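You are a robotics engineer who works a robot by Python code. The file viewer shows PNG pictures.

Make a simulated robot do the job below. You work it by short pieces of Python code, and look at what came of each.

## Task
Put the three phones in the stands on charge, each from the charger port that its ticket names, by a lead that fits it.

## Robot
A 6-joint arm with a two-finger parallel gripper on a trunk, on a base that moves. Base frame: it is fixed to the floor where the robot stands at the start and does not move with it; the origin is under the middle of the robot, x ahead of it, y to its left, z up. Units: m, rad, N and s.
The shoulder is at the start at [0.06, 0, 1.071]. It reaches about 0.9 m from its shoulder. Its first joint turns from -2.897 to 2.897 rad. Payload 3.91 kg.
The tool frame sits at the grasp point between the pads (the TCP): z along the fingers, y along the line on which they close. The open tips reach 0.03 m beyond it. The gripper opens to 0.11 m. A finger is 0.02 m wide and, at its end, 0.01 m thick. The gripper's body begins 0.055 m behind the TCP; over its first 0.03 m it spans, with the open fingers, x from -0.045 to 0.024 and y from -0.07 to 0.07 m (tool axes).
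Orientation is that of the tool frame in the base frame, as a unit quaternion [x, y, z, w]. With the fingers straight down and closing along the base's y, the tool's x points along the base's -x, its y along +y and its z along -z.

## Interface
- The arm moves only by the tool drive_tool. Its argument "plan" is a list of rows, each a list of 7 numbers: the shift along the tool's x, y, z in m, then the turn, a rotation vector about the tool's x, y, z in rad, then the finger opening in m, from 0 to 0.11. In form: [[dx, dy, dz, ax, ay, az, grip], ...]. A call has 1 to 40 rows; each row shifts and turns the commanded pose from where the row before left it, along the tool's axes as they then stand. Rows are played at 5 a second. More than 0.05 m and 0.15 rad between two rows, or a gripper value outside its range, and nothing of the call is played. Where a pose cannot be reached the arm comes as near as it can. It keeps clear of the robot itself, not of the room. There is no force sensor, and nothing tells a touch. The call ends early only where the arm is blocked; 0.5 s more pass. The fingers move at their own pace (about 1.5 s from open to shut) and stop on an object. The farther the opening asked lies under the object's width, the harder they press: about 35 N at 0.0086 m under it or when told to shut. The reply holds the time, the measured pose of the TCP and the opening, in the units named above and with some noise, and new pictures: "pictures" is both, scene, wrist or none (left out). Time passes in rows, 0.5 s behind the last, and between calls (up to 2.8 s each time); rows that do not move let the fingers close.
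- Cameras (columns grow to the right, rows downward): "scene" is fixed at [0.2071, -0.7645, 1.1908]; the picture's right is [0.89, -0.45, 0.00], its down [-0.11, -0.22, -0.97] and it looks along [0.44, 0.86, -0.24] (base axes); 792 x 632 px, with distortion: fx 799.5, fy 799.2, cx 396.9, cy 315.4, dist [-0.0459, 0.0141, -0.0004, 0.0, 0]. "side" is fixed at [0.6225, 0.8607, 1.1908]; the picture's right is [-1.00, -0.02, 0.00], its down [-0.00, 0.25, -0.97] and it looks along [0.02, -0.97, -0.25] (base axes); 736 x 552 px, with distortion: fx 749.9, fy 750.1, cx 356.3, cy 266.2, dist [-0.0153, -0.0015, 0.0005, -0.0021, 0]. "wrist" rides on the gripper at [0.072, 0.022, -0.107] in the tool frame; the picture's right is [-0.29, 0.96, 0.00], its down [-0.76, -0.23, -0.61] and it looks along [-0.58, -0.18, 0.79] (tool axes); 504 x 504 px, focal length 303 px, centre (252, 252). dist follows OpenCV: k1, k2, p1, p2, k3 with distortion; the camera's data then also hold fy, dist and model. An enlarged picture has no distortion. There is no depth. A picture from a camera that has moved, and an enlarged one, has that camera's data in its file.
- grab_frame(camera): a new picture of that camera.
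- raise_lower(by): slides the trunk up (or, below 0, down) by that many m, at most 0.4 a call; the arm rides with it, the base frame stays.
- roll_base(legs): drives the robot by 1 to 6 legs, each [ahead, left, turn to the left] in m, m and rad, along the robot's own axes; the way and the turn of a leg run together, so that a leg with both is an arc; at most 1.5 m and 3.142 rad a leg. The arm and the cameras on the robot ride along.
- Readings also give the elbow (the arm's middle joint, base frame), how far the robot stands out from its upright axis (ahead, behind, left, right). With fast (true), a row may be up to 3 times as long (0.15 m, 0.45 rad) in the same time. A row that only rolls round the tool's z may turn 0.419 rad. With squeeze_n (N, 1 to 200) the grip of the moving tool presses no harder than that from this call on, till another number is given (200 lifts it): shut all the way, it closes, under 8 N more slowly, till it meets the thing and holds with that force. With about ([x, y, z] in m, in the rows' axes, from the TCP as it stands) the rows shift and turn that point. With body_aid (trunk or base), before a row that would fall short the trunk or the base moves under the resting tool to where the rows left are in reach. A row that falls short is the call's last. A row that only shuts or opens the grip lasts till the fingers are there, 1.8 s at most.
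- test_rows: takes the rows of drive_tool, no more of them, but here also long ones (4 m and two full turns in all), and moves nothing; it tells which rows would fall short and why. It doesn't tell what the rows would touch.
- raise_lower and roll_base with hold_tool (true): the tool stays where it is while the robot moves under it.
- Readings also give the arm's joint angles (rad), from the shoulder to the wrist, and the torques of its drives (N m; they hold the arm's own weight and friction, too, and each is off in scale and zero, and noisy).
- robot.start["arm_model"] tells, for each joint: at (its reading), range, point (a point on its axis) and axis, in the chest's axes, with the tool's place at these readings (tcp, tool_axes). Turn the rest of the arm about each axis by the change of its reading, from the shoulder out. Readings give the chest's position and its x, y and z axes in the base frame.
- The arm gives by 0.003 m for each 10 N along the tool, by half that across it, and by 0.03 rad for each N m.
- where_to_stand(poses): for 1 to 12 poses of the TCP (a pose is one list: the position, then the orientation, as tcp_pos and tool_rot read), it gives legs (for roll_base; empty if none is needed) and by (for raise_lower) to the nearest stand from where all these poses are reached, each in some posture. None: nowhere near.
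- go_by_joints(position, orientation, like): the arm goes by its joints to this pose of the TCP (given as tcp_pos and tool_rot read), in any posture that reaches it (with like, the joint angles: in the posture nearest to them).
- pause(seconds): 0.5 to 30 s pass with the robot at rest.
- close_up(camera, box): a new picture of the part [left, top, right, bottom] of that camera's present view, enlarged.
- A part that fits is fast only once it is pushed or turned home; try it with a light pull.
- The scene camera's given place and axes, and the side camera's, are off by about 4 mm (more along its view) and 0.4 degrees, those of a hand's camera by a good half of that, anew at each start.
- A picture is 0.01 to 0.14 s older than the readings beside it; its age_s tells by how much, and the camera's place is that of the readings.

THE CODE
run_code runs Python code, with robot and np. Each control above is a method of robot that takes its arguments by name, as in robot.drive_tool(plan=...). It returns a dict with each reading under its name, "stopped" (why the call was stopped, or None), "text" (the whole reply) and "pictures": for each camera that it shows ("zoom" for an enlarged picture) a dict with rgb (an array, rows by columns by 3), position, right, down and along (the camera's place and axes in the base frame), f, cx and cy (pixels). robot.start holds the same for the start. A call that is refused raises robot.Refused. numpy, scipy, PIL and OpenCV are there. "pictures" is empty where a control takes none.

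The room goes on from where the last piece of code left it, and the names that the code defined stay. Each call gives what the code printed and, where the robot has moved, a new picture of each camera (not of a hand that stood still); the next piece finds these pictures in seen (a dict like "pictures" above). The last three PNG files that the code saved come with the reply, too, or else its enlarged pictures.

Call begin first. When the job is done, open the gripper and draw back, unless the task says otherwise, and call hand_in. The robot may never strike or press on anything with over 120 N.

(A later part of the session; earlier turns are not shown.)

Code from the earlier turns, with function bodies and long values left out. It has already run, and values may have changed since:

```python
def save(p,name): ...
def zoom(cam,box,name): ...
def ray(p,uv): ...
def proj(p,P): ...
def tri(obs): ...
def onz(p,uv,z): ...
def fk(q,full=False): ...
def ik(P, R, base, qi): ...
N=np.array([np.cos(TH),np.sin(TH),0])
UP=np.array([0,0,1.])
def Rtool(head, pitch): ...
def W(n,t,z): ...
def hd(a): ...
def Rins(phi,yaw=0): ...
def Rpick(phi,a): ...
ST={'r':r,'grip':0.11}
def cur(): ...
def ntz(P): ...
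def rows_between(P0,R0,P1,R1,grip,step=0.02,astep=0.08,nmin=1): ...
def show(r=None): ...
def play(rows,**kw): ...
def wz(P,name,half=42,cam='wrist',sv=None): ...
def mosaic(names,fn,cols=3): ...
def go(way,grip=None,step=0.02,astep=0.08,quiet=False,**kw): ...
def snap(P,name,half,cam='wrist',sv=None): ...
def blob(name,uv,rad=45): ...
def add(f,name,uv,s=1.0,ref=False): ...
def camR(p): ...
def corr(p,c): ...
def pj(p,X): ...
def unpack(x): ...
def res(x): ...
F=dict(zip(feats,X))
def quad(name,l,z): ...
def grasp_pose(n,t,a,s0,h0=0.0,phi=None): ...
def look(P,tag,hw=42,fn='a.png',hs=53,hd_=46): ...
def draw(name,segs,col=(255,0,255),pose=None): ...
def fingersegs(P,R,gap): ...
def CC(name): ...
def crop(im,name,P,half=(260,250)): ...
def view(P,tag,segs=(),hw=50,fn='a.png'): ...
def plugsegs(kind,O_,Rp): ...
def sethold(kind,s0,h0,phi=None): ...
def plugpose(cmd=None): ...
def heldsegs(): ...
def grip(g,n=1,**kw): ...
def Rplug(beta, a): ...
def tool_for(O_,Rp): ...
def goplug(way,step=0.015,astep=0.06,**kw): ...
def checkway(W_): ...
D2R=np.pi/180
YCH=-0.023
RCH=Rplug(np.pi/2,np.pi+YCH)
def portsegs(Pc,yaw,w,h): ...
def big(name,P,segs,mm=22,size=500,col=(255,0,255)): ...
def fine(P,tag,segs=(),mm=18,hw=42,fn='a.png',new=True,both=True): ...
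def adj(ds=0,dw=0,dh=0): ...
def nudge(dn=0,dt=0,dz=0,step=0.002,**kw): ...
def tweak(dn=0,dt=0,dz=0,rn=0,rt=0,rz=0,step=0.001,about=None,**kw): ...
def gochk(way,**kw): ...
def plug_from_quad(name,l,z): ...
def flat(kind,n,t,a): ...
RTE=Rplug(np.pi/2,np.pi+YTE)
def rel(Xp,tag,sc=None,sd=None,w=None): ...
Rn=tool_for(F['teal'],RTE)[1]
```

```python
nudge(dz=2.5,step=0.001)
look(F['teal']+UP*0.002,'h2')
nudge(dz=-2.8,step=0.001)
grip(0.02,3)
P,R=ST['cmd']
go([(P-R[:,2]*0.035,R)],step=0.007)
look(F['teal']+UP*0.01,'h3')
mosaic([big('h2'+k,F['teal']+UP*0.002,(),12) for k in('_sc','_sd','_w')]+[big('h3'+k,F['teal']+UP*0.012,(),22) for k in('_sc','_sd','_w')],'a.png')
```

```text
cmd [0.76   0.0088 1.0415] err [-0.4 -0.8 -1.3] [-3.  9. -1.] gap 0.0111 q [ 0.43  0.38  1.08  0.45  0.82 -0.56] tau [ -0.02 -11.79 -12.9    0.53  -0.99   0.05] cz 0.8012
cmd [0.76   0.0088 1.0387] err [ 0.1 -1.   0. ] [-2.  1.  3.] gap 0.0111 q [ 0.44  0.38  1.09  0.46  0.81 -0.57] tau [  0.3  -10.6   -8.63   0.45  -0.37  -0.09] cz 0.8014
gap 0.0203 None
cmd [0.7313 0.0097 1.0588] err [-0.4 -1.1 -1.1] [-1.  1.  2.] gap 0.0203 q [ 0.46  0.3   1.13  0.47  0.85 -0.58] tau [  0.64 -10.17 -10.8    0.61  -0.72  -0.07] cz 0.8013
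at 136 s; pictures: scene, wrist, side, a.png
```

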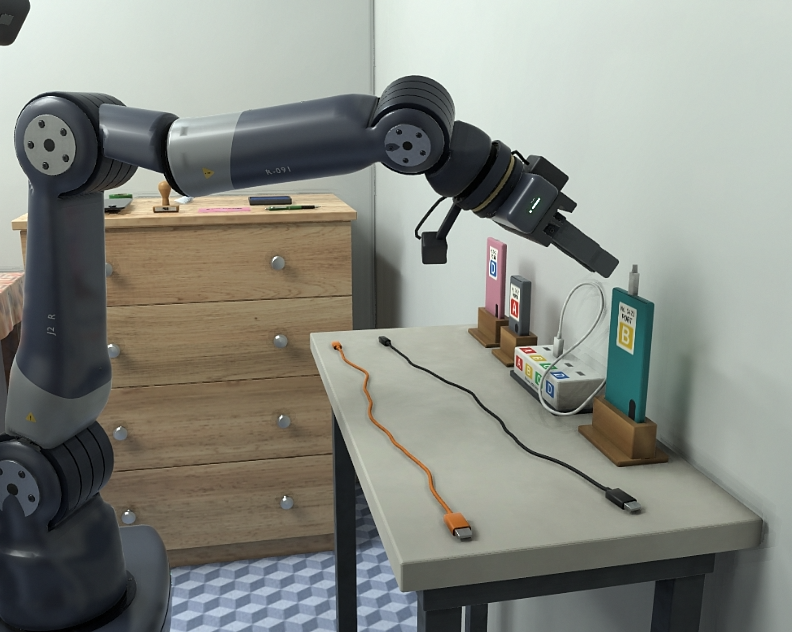

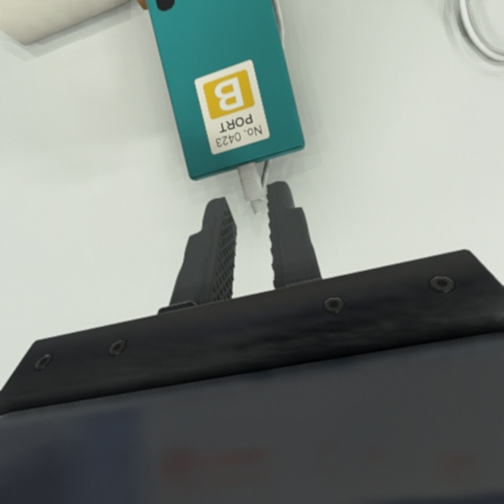

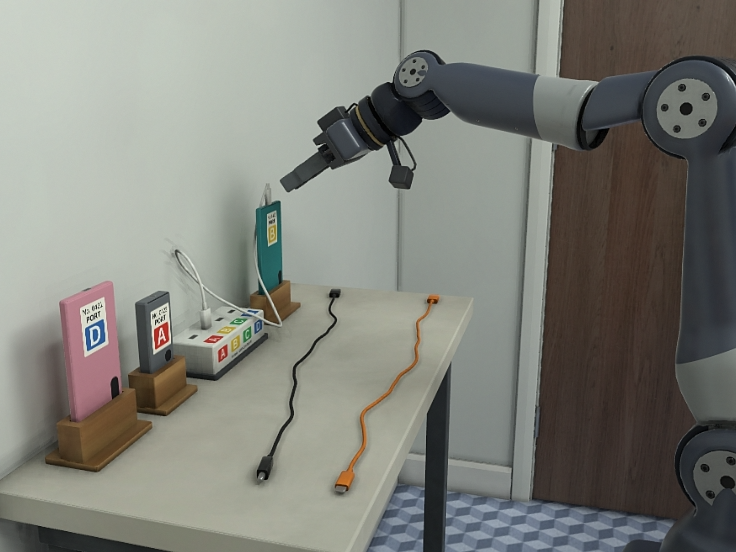

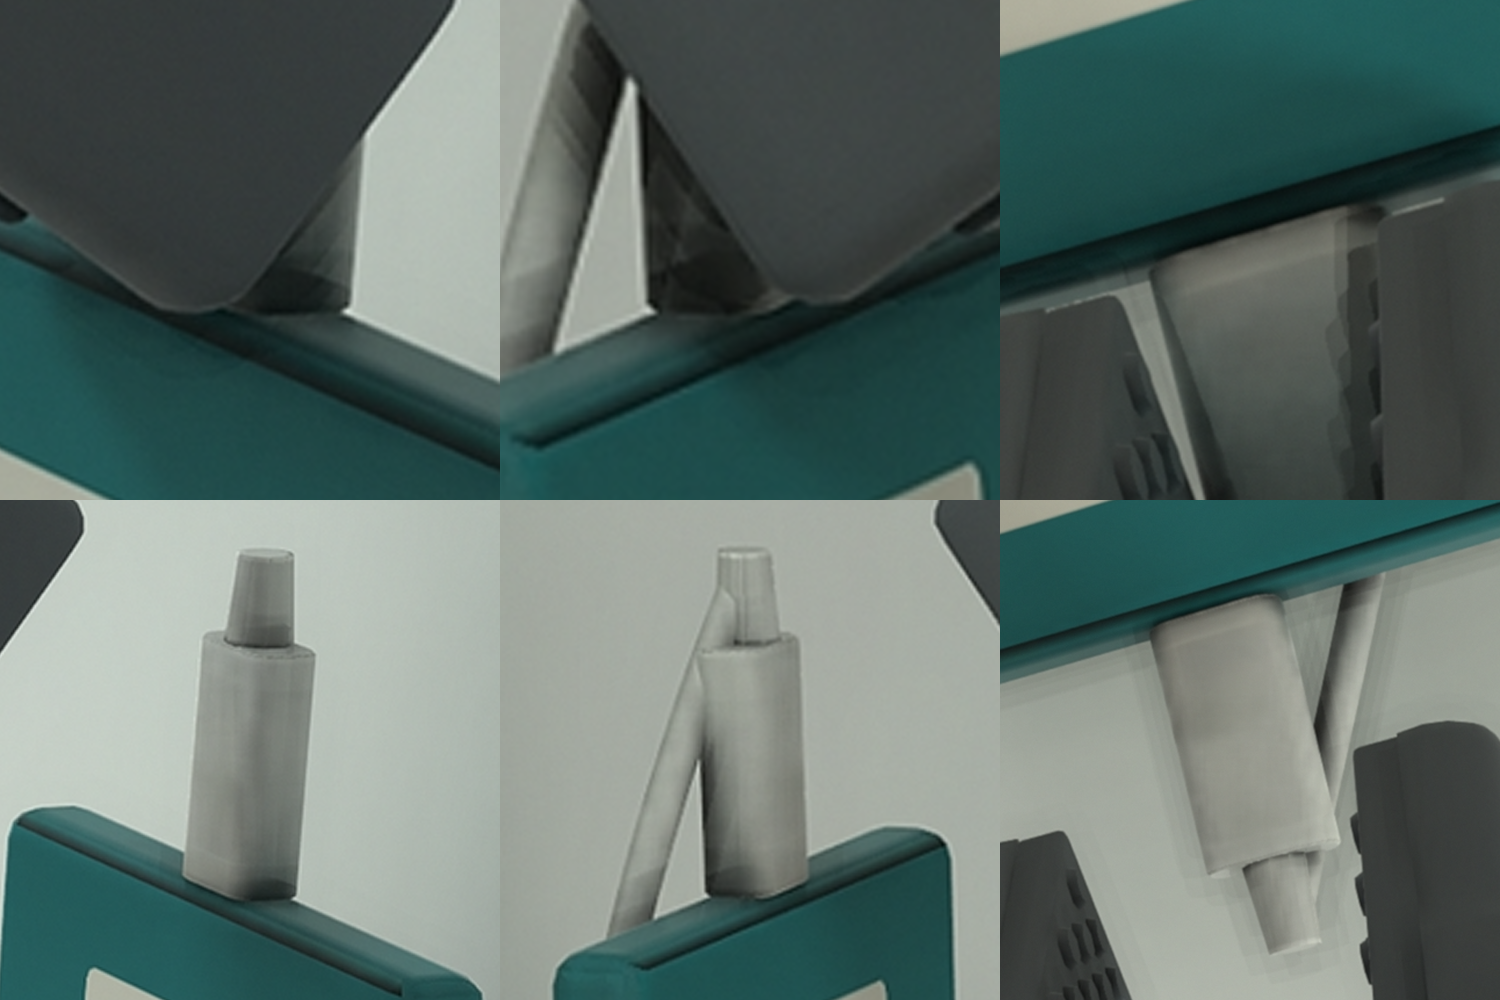

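```python
gochk([(W(0.69,0.02,1.07),ST['cmd'][1]),(W(0.71,0.13,1.02),Rins(75*D2R,0))],grip=0.06)
a,b,c=look(F['D']+W(0,0.015,0.015),'c',hw=90,hs=70,hd_=62)
mosaic(['c_sc','c_sd','c_w'],'a.png',cols=2)
```

```text
q min [ 0.14  0.19  0.75  0.04  0.86 -0.59] max [ 0.48  0.49  1.23  0.48  1.64 -0.14] err 0.0
cmd [0.71 0.13 1.02] err [ 0.3  0.1 -0.9] [1. 5. 5.] gap 0.0598 q [ 0.15  0.49  0.75  0.04  1.65 -0.15] tau [ -0.3  -12.48  -9.72   0.03  -0.23  -0.04] cz 0.8013
at 138 s; pictures: scene, wrist, side, a.png
```

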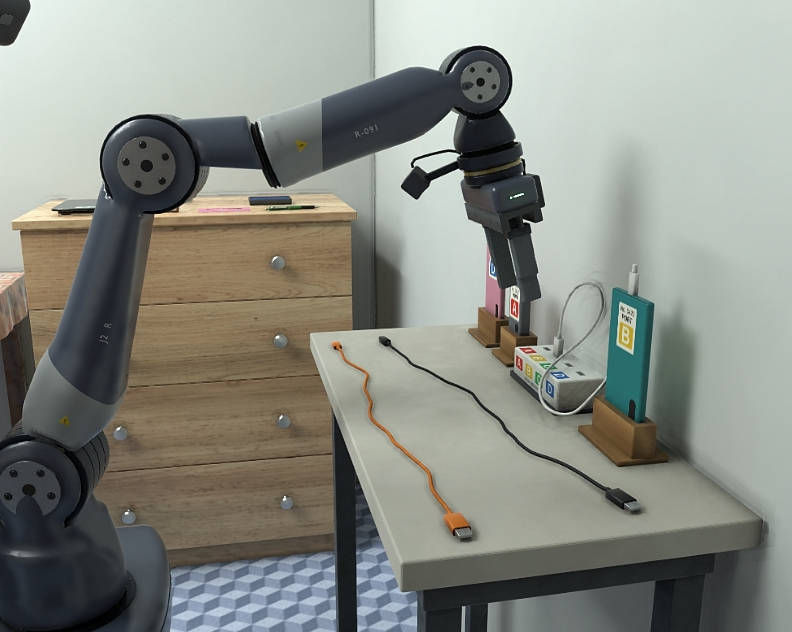

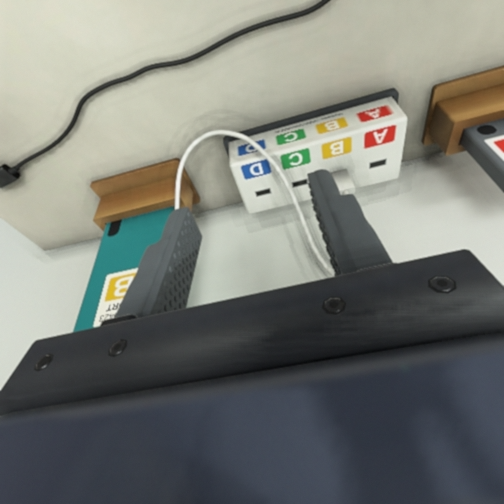

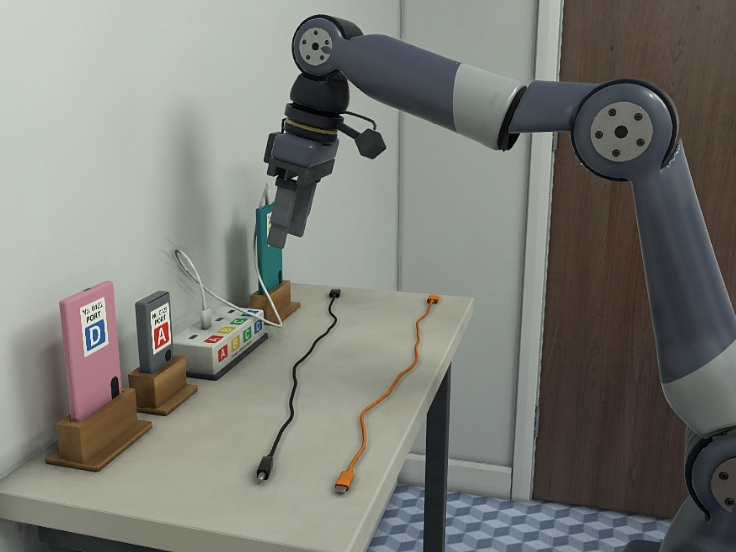

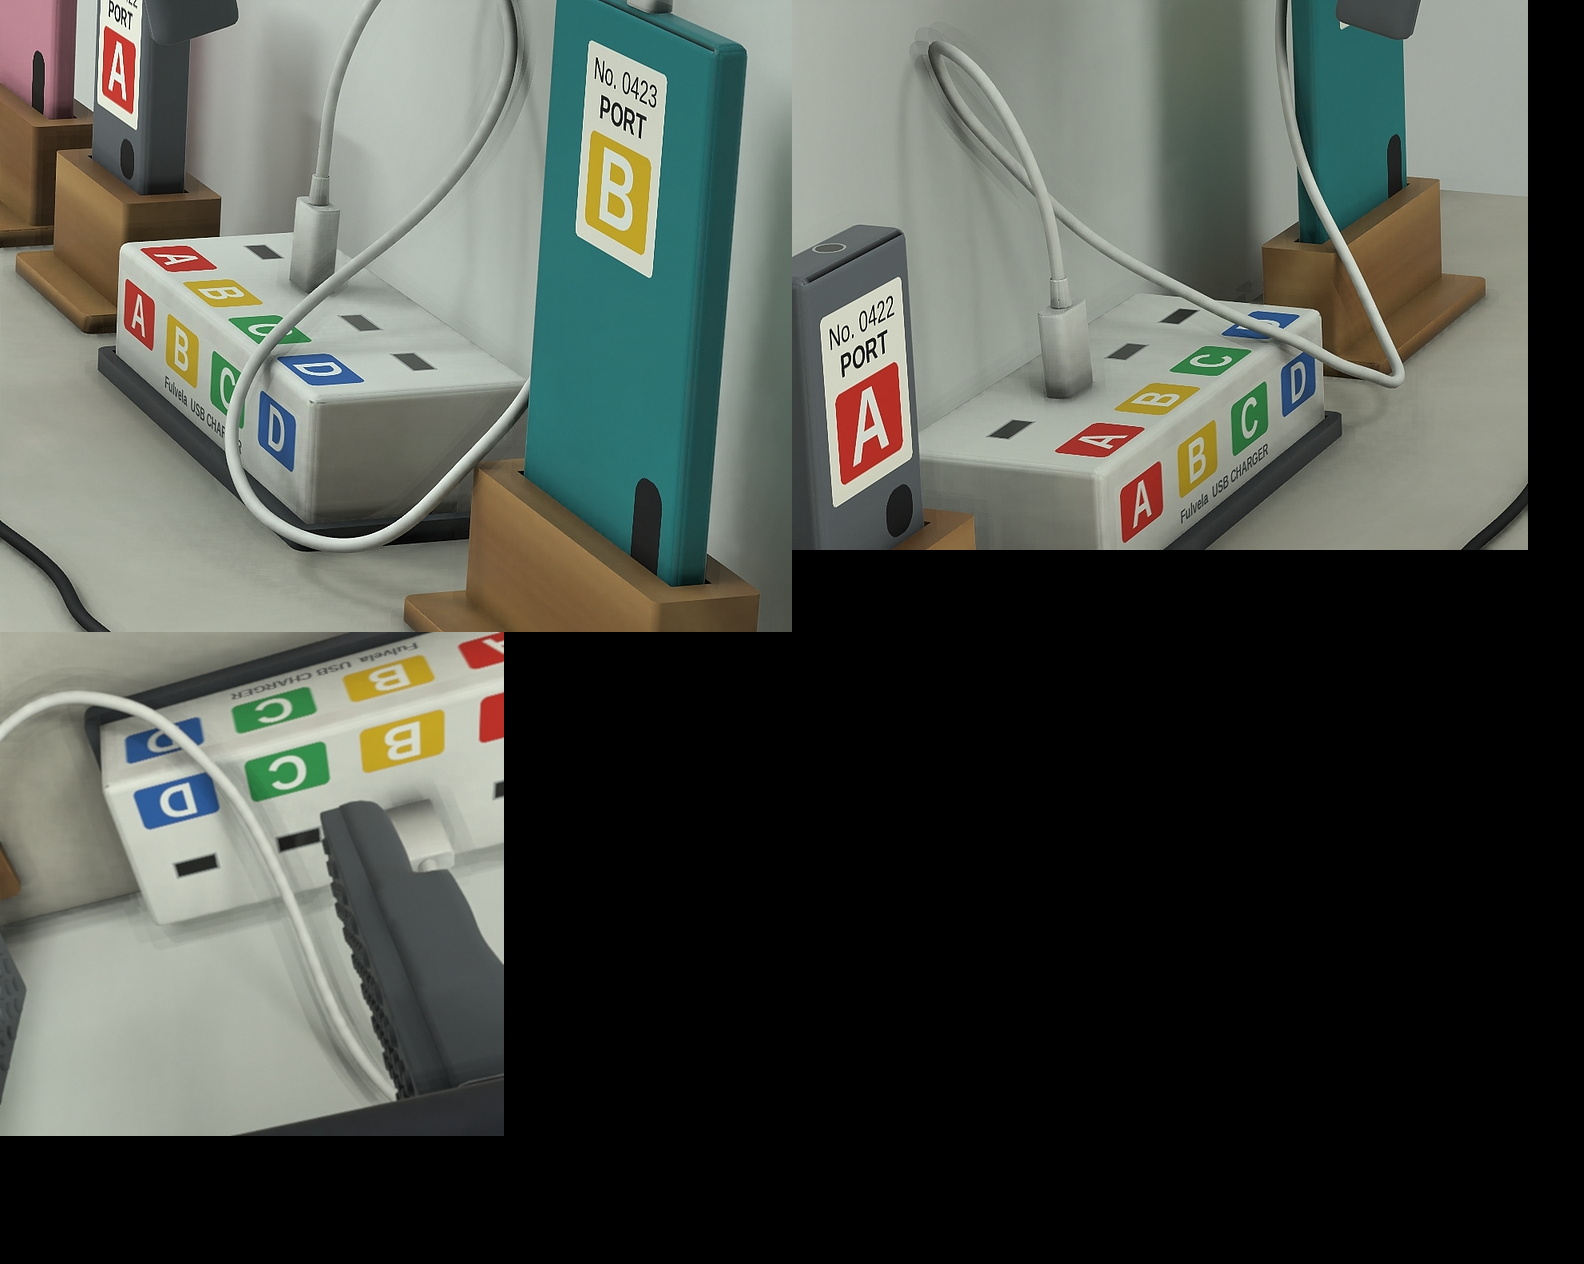

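```python
G=grasp_pose(0.7257,-0.1193,-80*D2R,-0.0195,0.0)
gochk([(W(0.66,0.06,1.02),Rins(75*D2R,-0.5)),(W(0.66,-0.08,0.98),Rpick(15*D2R,-80*D2R)),(G[0]+UP*0.04-N*0.03,G[1]),(G[0]+UP*0.025-N*0.005,G[1])],grip=0.03)
look(W(0.724,-0.11,0.855),'g',hw=55)
snap(W(0.775,-0.02,0.94),'x_sd',60,'side')
mosaic(['g_sc','g_w','x_sd'],'a.png',cols=2)
```

```text
q min [ 0.17  0.38  0.7  -0.55  1.28 -2.24] max [0.46 0.66 0.99 0.02 1.74 0.23] err 0.0
cmd [ 0.7157 -0.0912  0.9063] err [ 2.5 -1.5  0.1] [-0.  1.  5.] gap 0.0298 q [ 0.34  0.66  0.92 -0.55  1.28 -2.  ] tau [  0.46 -14.31 -10.37  -0.61  -0.19  -0.09] cz 0.8013
at 146 s; pictures: scene, wrist, side, a.png
```

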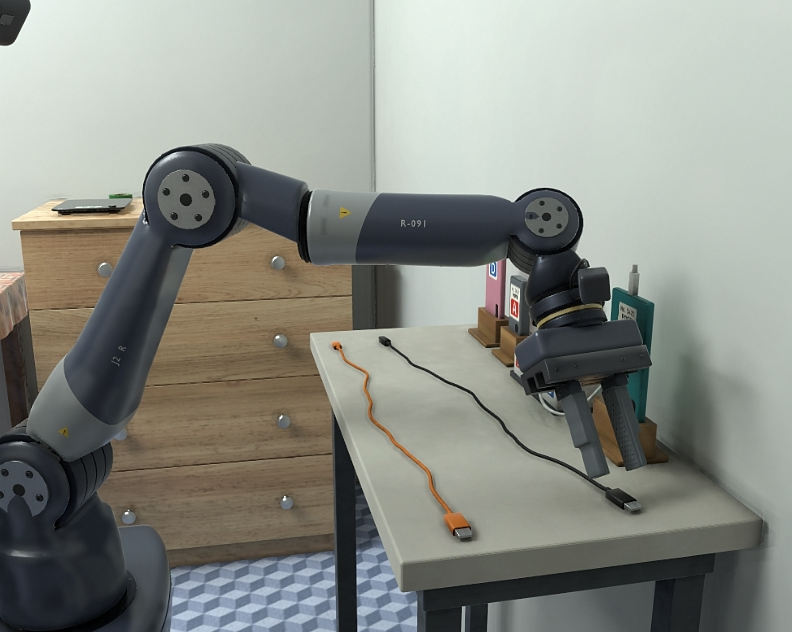

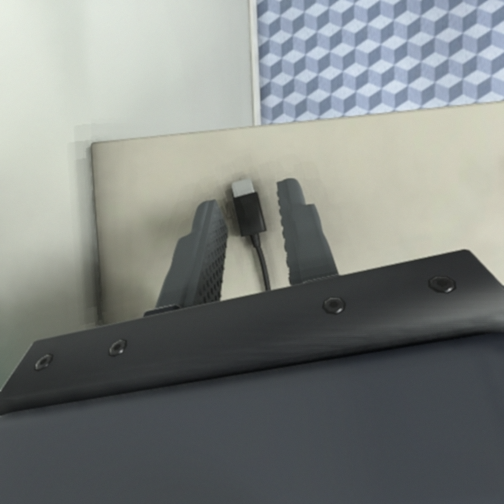

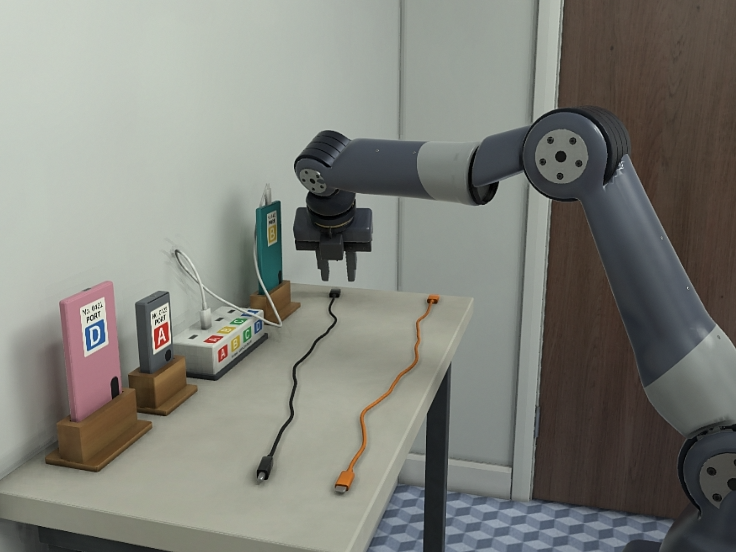

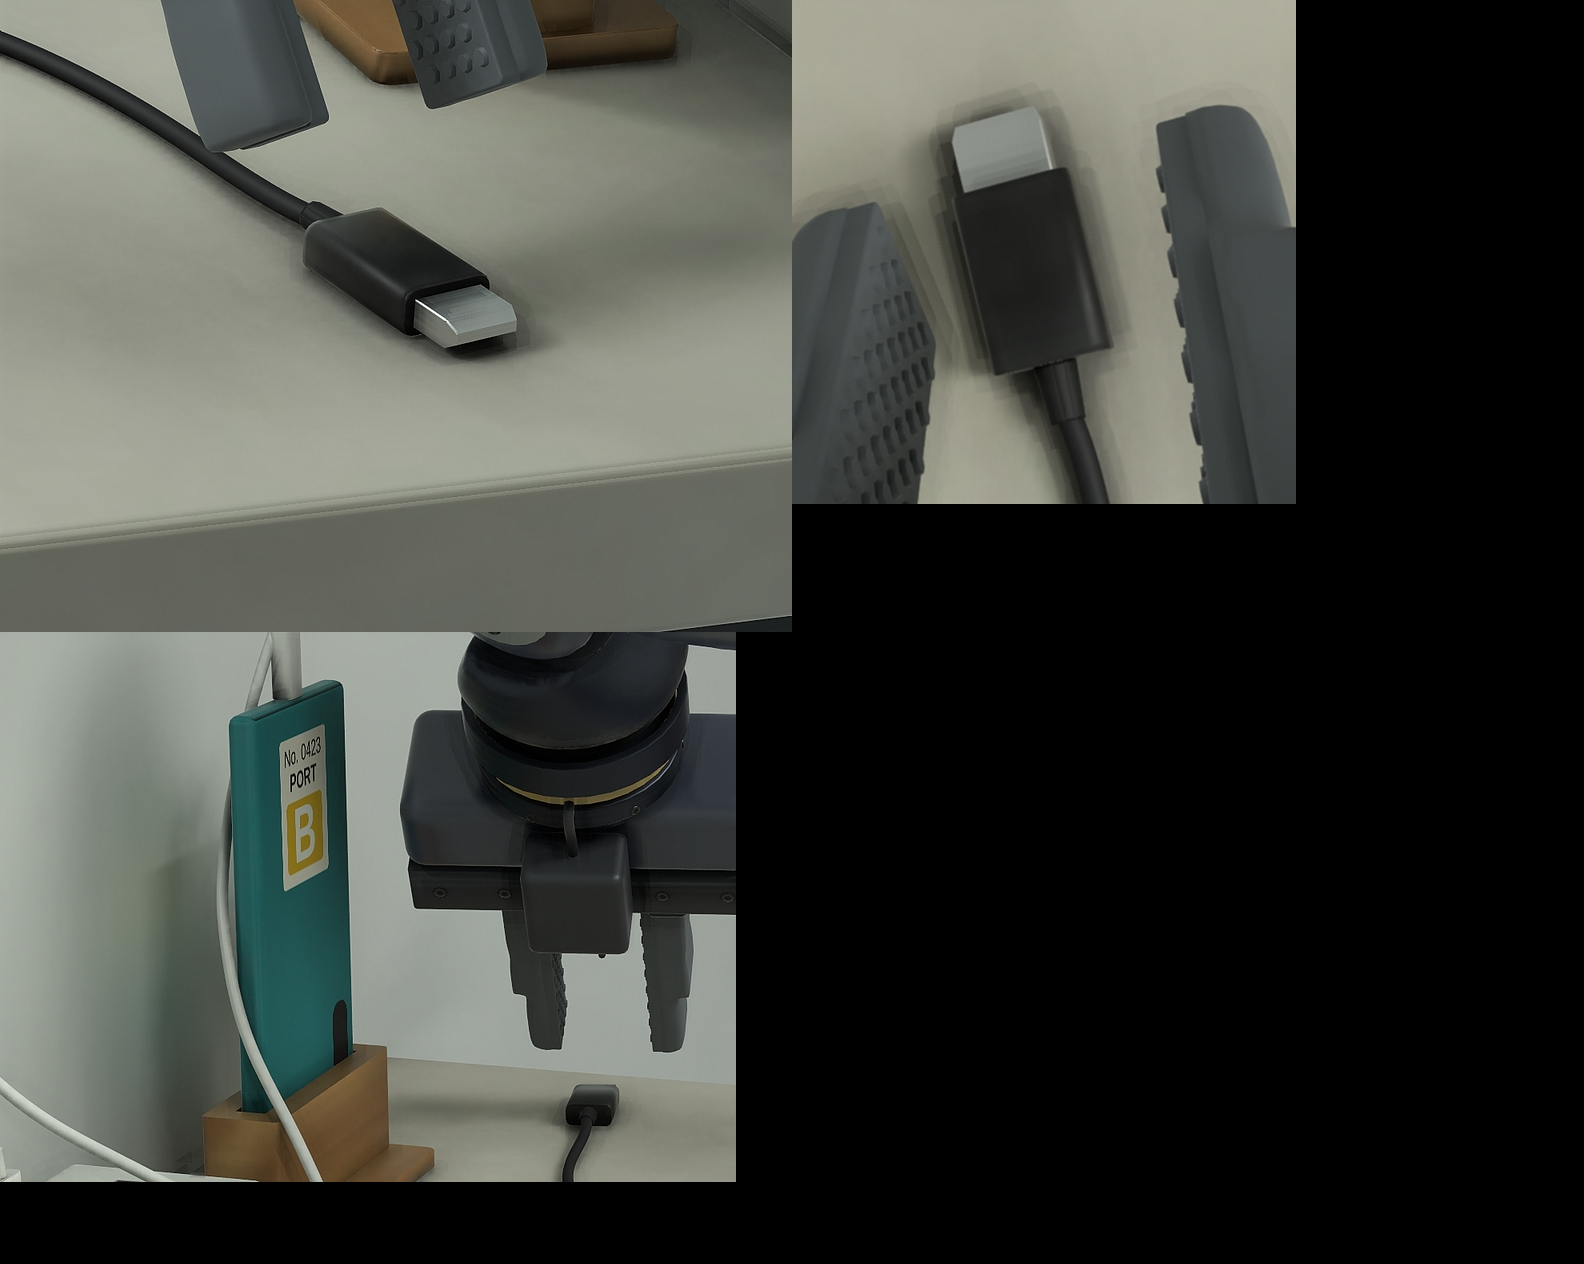

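```python
pn,pt,pa=plug_from_quad('g_w',[(162,197),(275,167),(321,349),(206,376)],0.8570)
G=grasp_pose(pn,pt,pa,-0.0200,-0.0003)
go([(G[0]+UP*0.015,G[1]),G],step=0.008)
fine(W(pn,pt,0.856)-hd(pa)*0.008,'g',flat('A',pn,pt,pa),mm=25,hw=55,both=False)
```

```text
front [ 0.7261 -0.1176  0.857 ] a -79.67506449105848 L 0.02404539600790689 w 0.015306606106096314 0.01550868418781209
cmd [ 0.7209 -0.0891  0.881 ] err [ 0.7  0.4 -0.6] [ 0. -1. -0.] gap 0.0298 q [ 0.33  0.68  0.96 -0.56  1.23 -1.96] tau [  0.   -14.81  -9.57  -0.74  -0.29   0.06] cz 0.8014
at 147 s; pictures: scene, wrist, side, a.png
```

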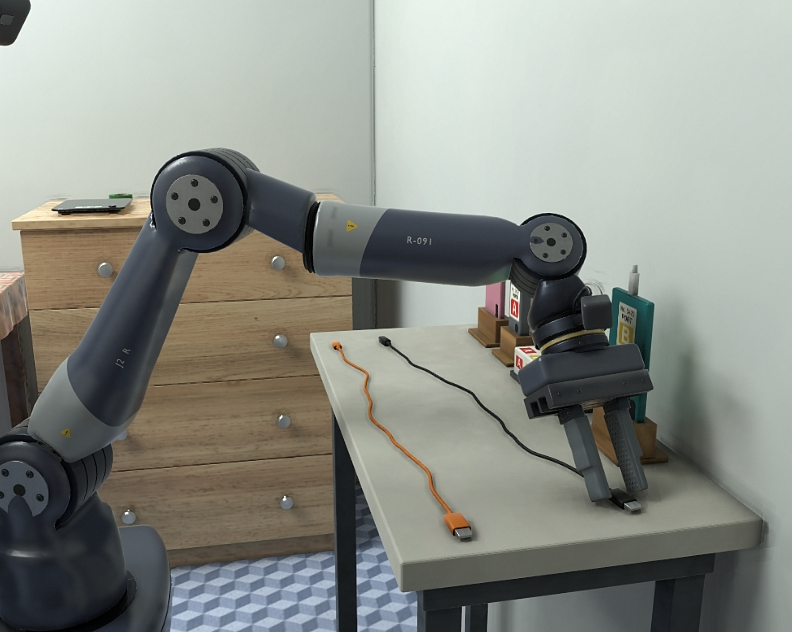

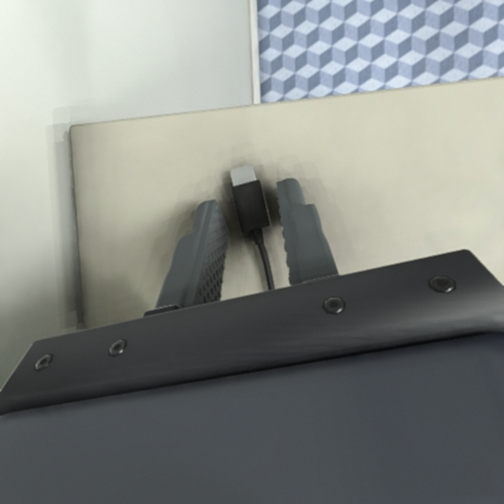

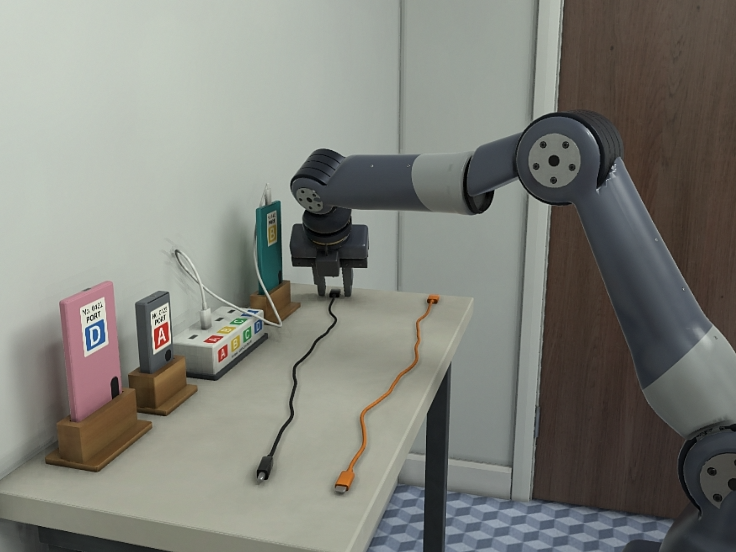

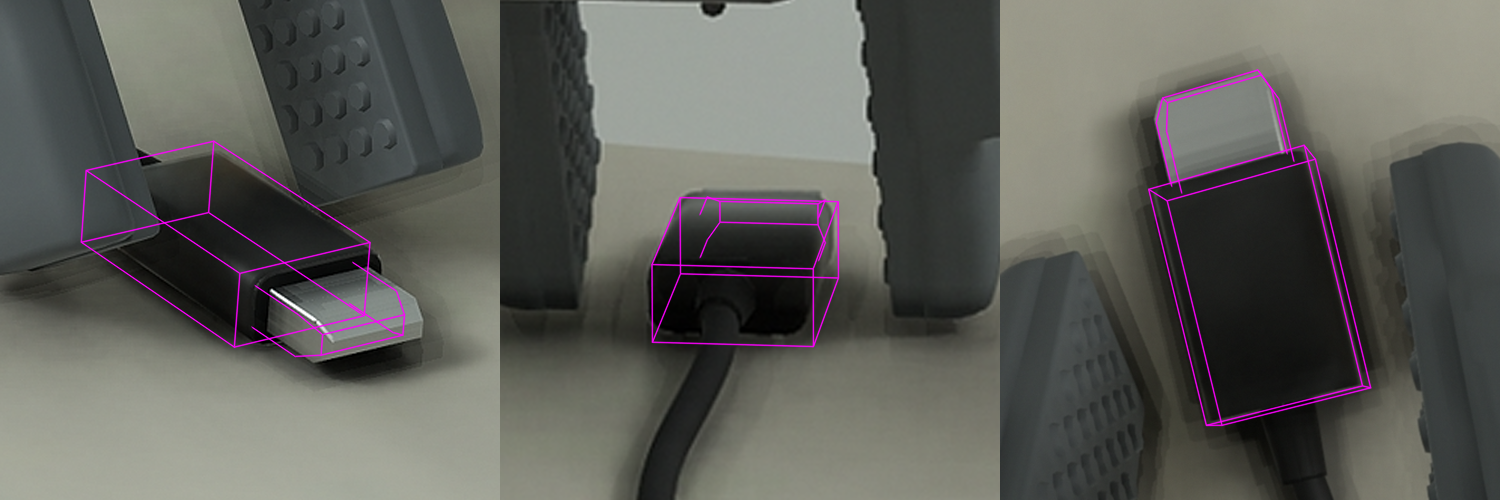

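```python
grip(0.0,2)
sethold('A',-0.0200,-0.0003)
P,R=ST['cmd']; go([(P+UP*0.015,R),(P+UP*0.04-N*0.025,R)],step=0.01)
goplug([(W(0.67,-0.07,0.94),Rplug(20*D2R,-85*D2R)),(W(0.65,0.03,0.97),Rplug(60*D2R,-110*D2R)),(W(0.67,0.13,0.97),Rplug(85*D2R,-150*D2R)),(W(0.71,0.21,0.95),RCH)])
```

```text
gap 0.015 None
cmd [ 0.6959 -0.0891  0.921 ] err [ 0.8 -1.9 -0.1] [0. 1. 7.] gap 0.015 q [ 0.35  0.6   0.97 -0.54  1.28 -2.02] tau [  0.06 -13.11 -10.7   -0.78  -0.19   0.06] cz 0.8014
  q min [-0.04  0.06  0.61 -0.49  0.49 -2.1 ] max [0.55 0.62 1.62 0.78 1.93 0.14] err 0.0
cmd [0.684  0.2106 0.979 ] err [-1.8  0.4  0.1] [3. 2. 5.] gap 0.015 q [-0.04  0.08  1.62 -0.1   0.49  0.13] tau [  0.79  -7.02 -10.58   0.04  -0.98  -0.08] cz 0.802
at 160 s; pictures: scene, wrist, side
```

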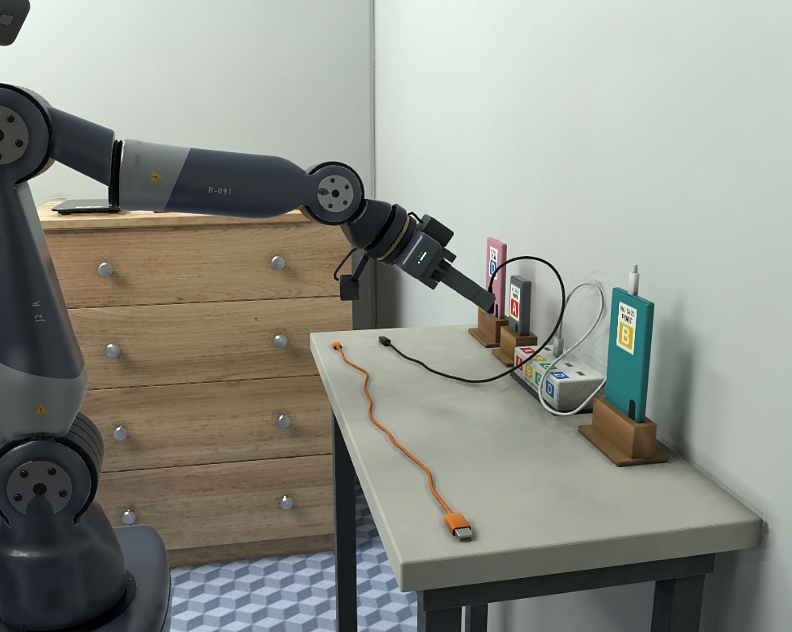

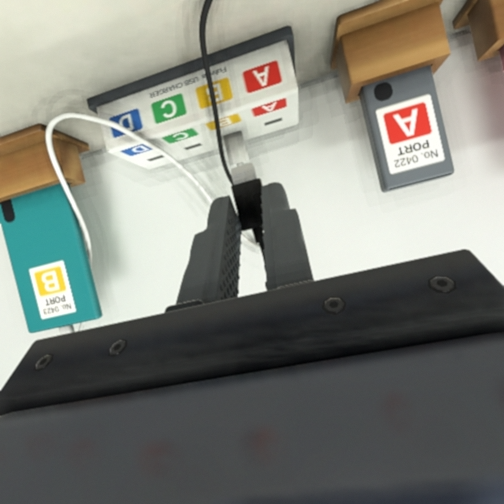

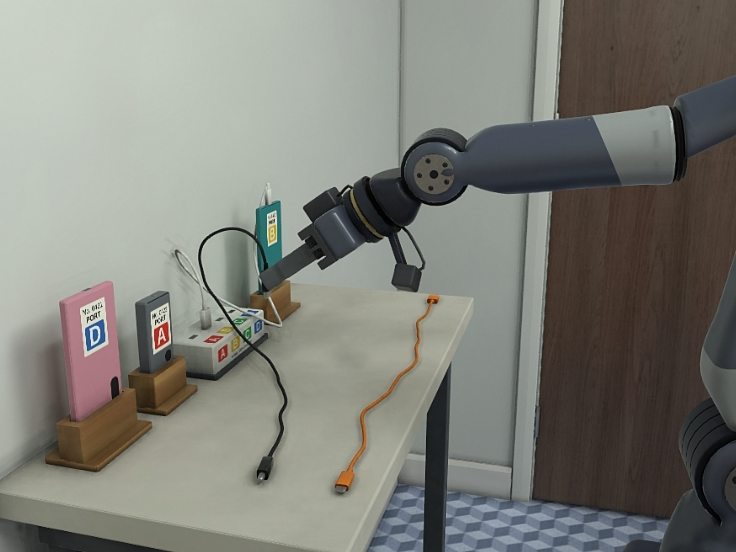

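```python
goplug([(W(0.72,0.21,0.955),Rplug(np.pi/2,-140*D2R)),(W(0.745,0.215,0.95),Rplug(np.pi/2,-140*D2R))])
```

```text
q min [-0.02  0.08  1.33  0.03  0.49 -1.29] max [ 0.29  0.33  1.61  0.91  1.05 -0.04] err 0.0
cmd [0.7251 0.1983 0.979 ] err [-0.1 -1.3  0.1] [-1.  2.  1.] gap 0.015 q [ 0.26  0.33  1.32  0.9   1.03 -1.27] tau [ -0.08 -10.27 -10.     1.07  -0.33  -0.09] cz 0.802
at 163 s; pictures: scene, wrist, side
```

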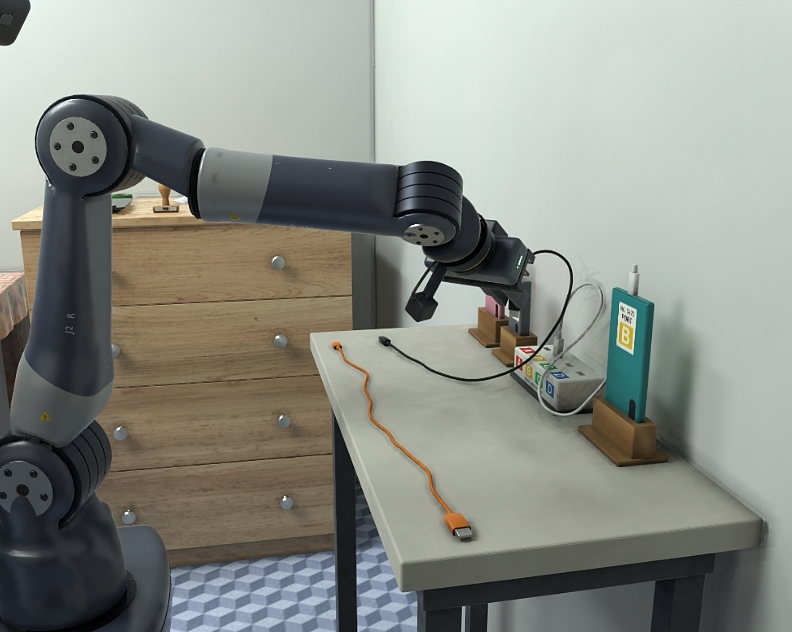

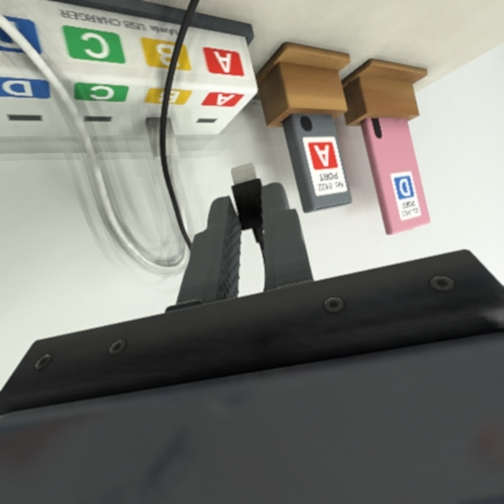

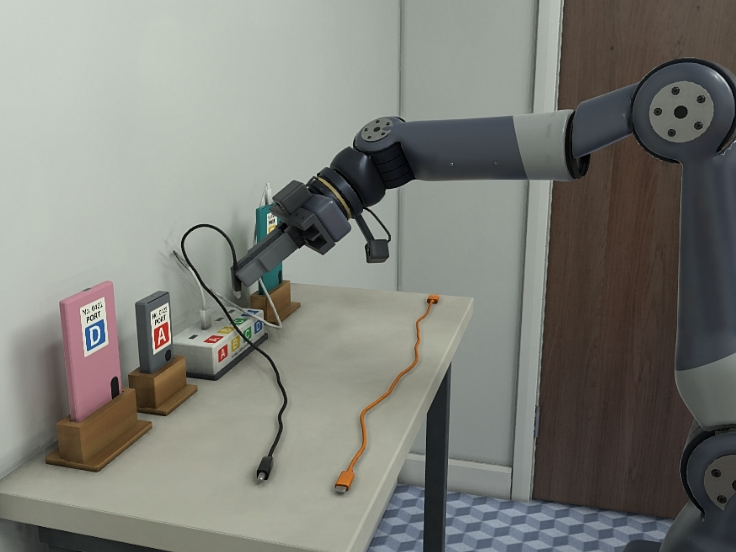

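```python
def cable3d(pa_,la,pb_,lb):
    A=[ray(pa_,uv) for uv in la]
    lb=np.array(lb,float); tt=np.linspace(0,len(lb)-1,300); Bp=np.stack([np.interp(tt,np.arange(len(lb)),lb[:,i]) for i in(0,1)],1)
    for uv in la:
        best=min(((tri([(pa_,uv),(pb_,b)])) for b in Bp),key=lambda x:x[1][0]); print(uv,ntz(best[0]),best[1][0])
def fix(k):
    p=dict(seen[k]); p['cam']=k; p['cmd']=ST['cmd']; return CC(p)
cable3d(fix('scene'),[(470,380),(500,374),(520,364),(545,340),(563,312),(572,275)],fix('side'),[(283,428),(286,400),(272,365),(248,341),(225,312),(198,275),(183,245)])
goplug([(W(0.73,0.165,0.945),Rplug(np.pi/2,-135*D2R))])
```

```text
(470, 380) [0.6951 0.2291 0.8564] 0.0
(500, 374) [0.7254 0.2032 0.8703] 0.0002
(520, 364) [0.7478 0.1939 0.8846] 0.0002
(545, 340) [0.7774 0.1884 0.9153] 0.0002
(563, 312) [0.8008 0.1912 0.9488] 0.0001
(572, 275) [0.8161 0.2033 0.992 ] 0.0
cmd [0.7116 0.1466 0.974 ] err [-0.1  0.2  0.1] [-0.  2.  6.] gap 0.015 q [ 0.4   0.38  1.27  0.94  1.21 -1.42] tau [ -0.13 -10.94  -9.73   1.01  -0.19   0.04] cz 0.802
at 165 s; pictures: scene, wrist, side
```

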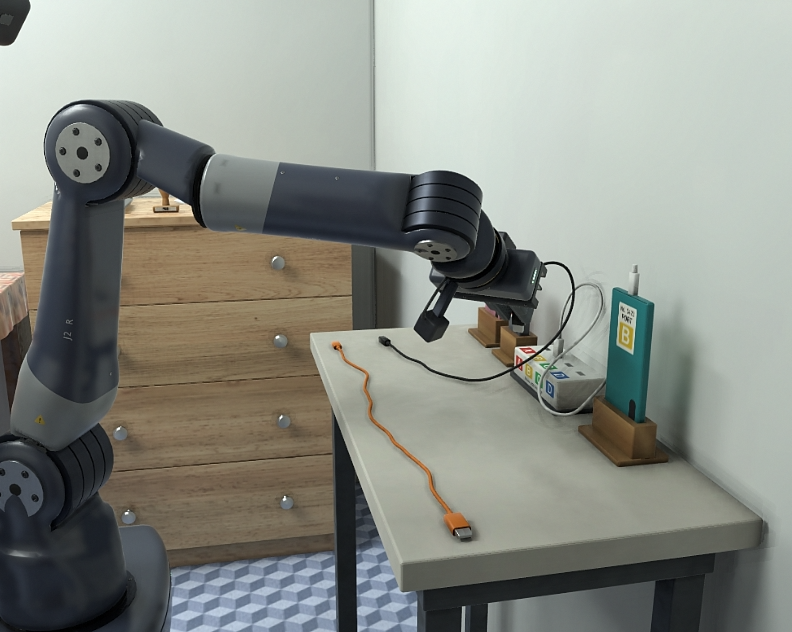

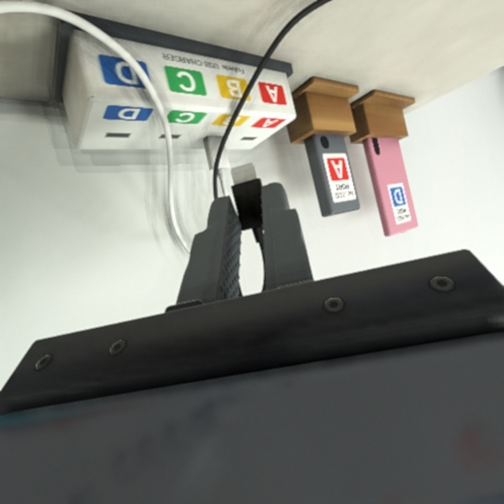

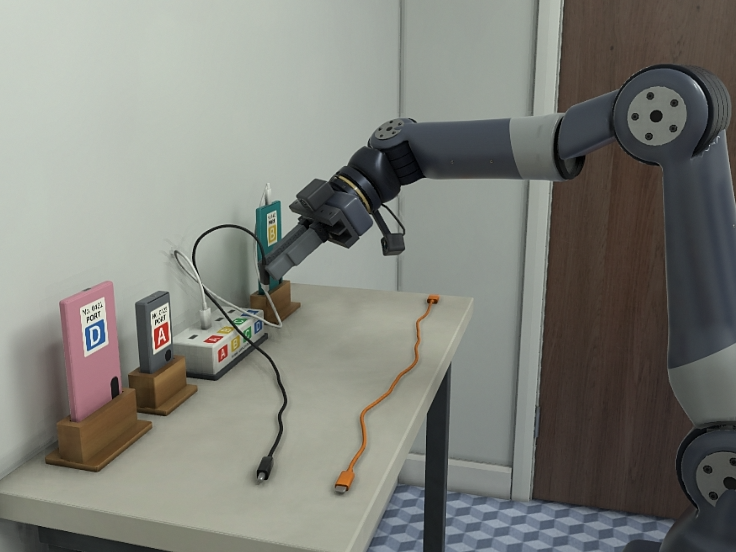

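```python
goplug([(W(0.69,0.19,0.98),Rplug(np.pi/2,-145*D2R)),(W(0.70,0.22,1.08),Rplug(np.pi/2,-155*D2R)),(W(0.77,0.235,1.08),Rplug(np.pi/2,-160*D2R))])
```

```text
q min [ 0.07  0.11  1.01  0.42  0.98 -1.37] max [ 0.39  0.32  1.44  0.94  1.16 -0.49] err 0.0
cmd [0.7456 0.2261 1.109 ] err [ 0.3 -0.8 -0.8] [-4.  4.  1.] gap 0.015 q [ 0.08  0.28  1.01  0.42  0.99 -0.5 ] tau [  0.77  -9.76 -10.74   0.61  -0.87  -0.1 ] cz 0.802
at 168 s; pictures: scene, wrist, side
```

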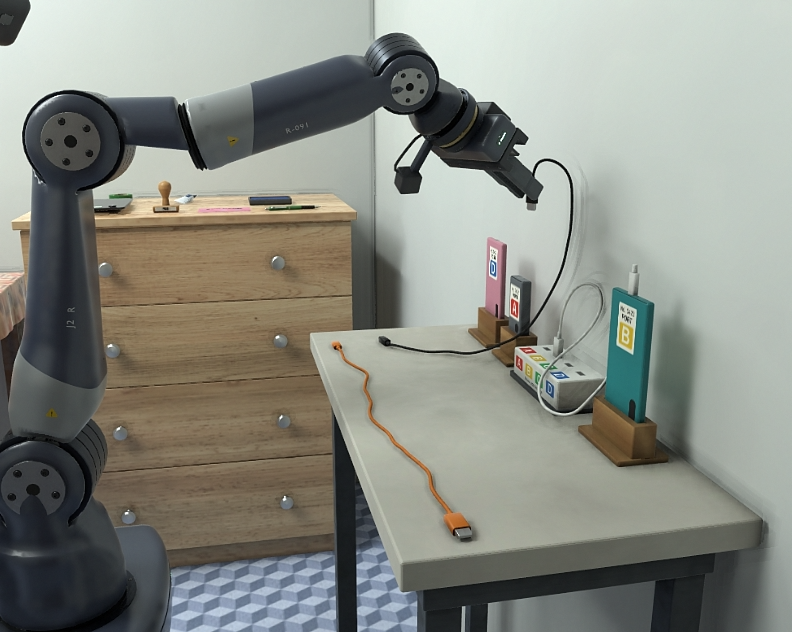

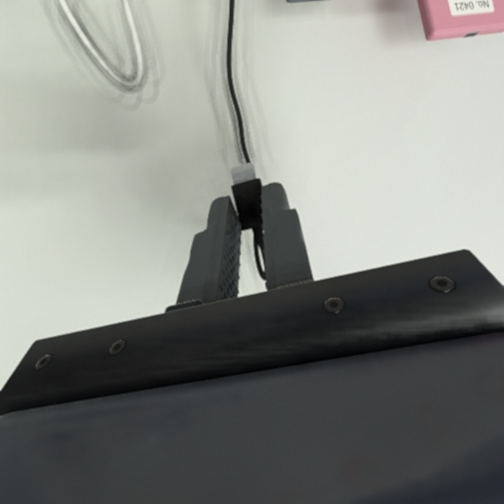

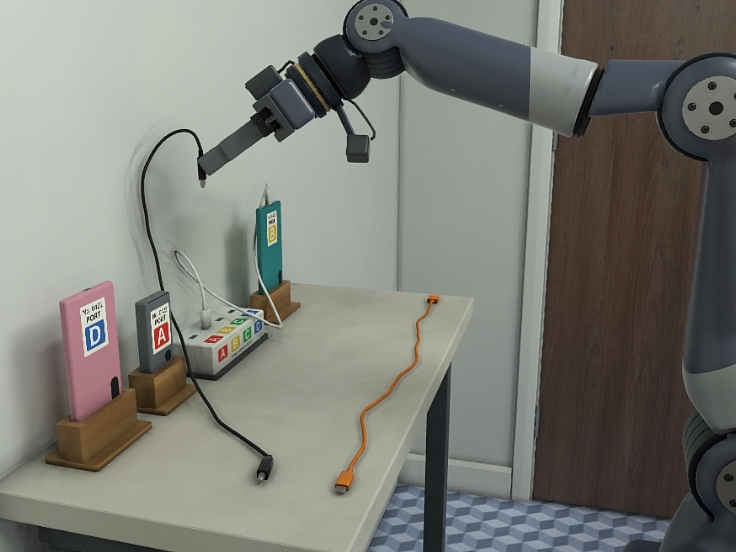

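```python
goplug([(W(0.785,0.238,1.0),Rplug(np.pi/2,-165*D2R)),(W(0.795,0.236,0.945),Rplug(np.pi/2,-175*D2R))])
```

```text
q min [-0.05  0.27  1.05  0.06  0.5  -0.49] max [ 0.07  0.31  1.37  0.41  0.94 -0.08] err 0.0
cmd [0.7691 0.2337 0.974 ] err [ 1.1 -0.6 -0.5] [-6. -4.  1.] gap 0.015 q [-0.04  0.31  1.37  0.07  0.5  -0.09] tau [  0.74  -9.97 -11.04   0.2   -0.85  -0.1 ] cz 0.802
at 171 s; pictures: scene, wrist, side
```

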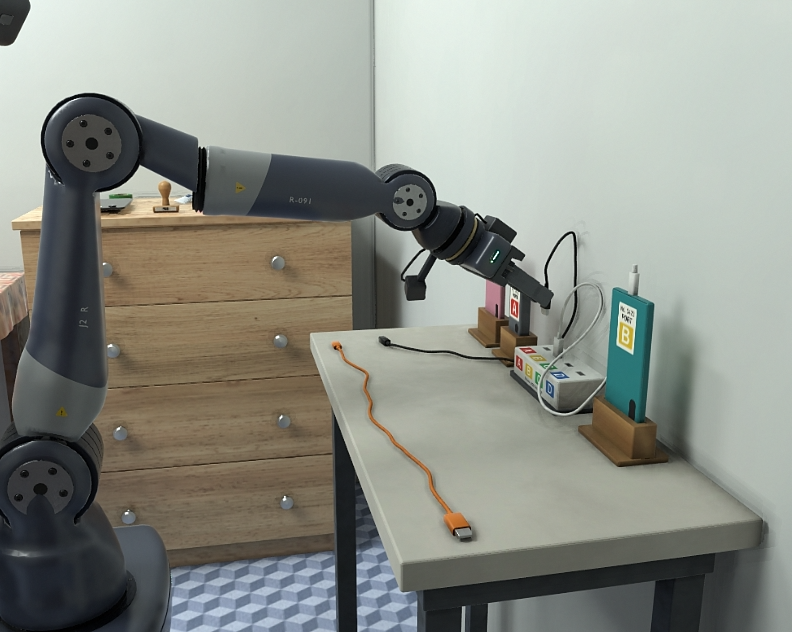

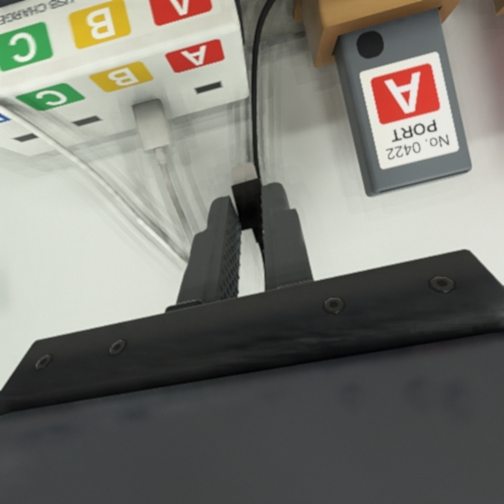

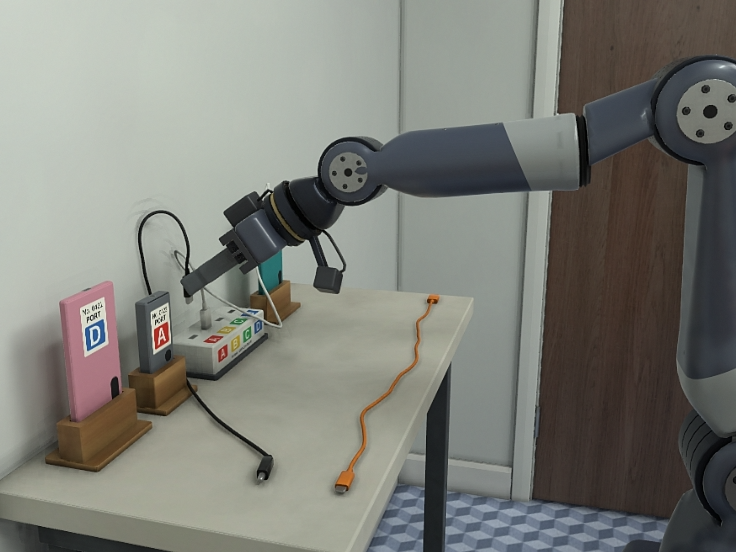

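```python
adj(ds=0.3)
goplug([(F['A']+W(0,0.0015,0.035),RCH),(F['A']+W(0,0.0015,0.013),RCH)],step=0.008)
fine(F['A']+UP*0.008,'h',heldsegs()+portsegs(F['A'],YCH,.0138,.0057),mm=15)
```

```text
cmd [0.7724 0.2294 0.9333] err [-0.8 -0.8 -0.8] [-6. -1.  2.] gap 0.015 q [-0.08  0.35  1.45 -0.22  0.4   0.26] tau [  0.25 -10.46 -11.16  -0.06  -0.8   -0.04] cz 0.802
at 172 s; pictures: scene, wrist, side, a.png
```

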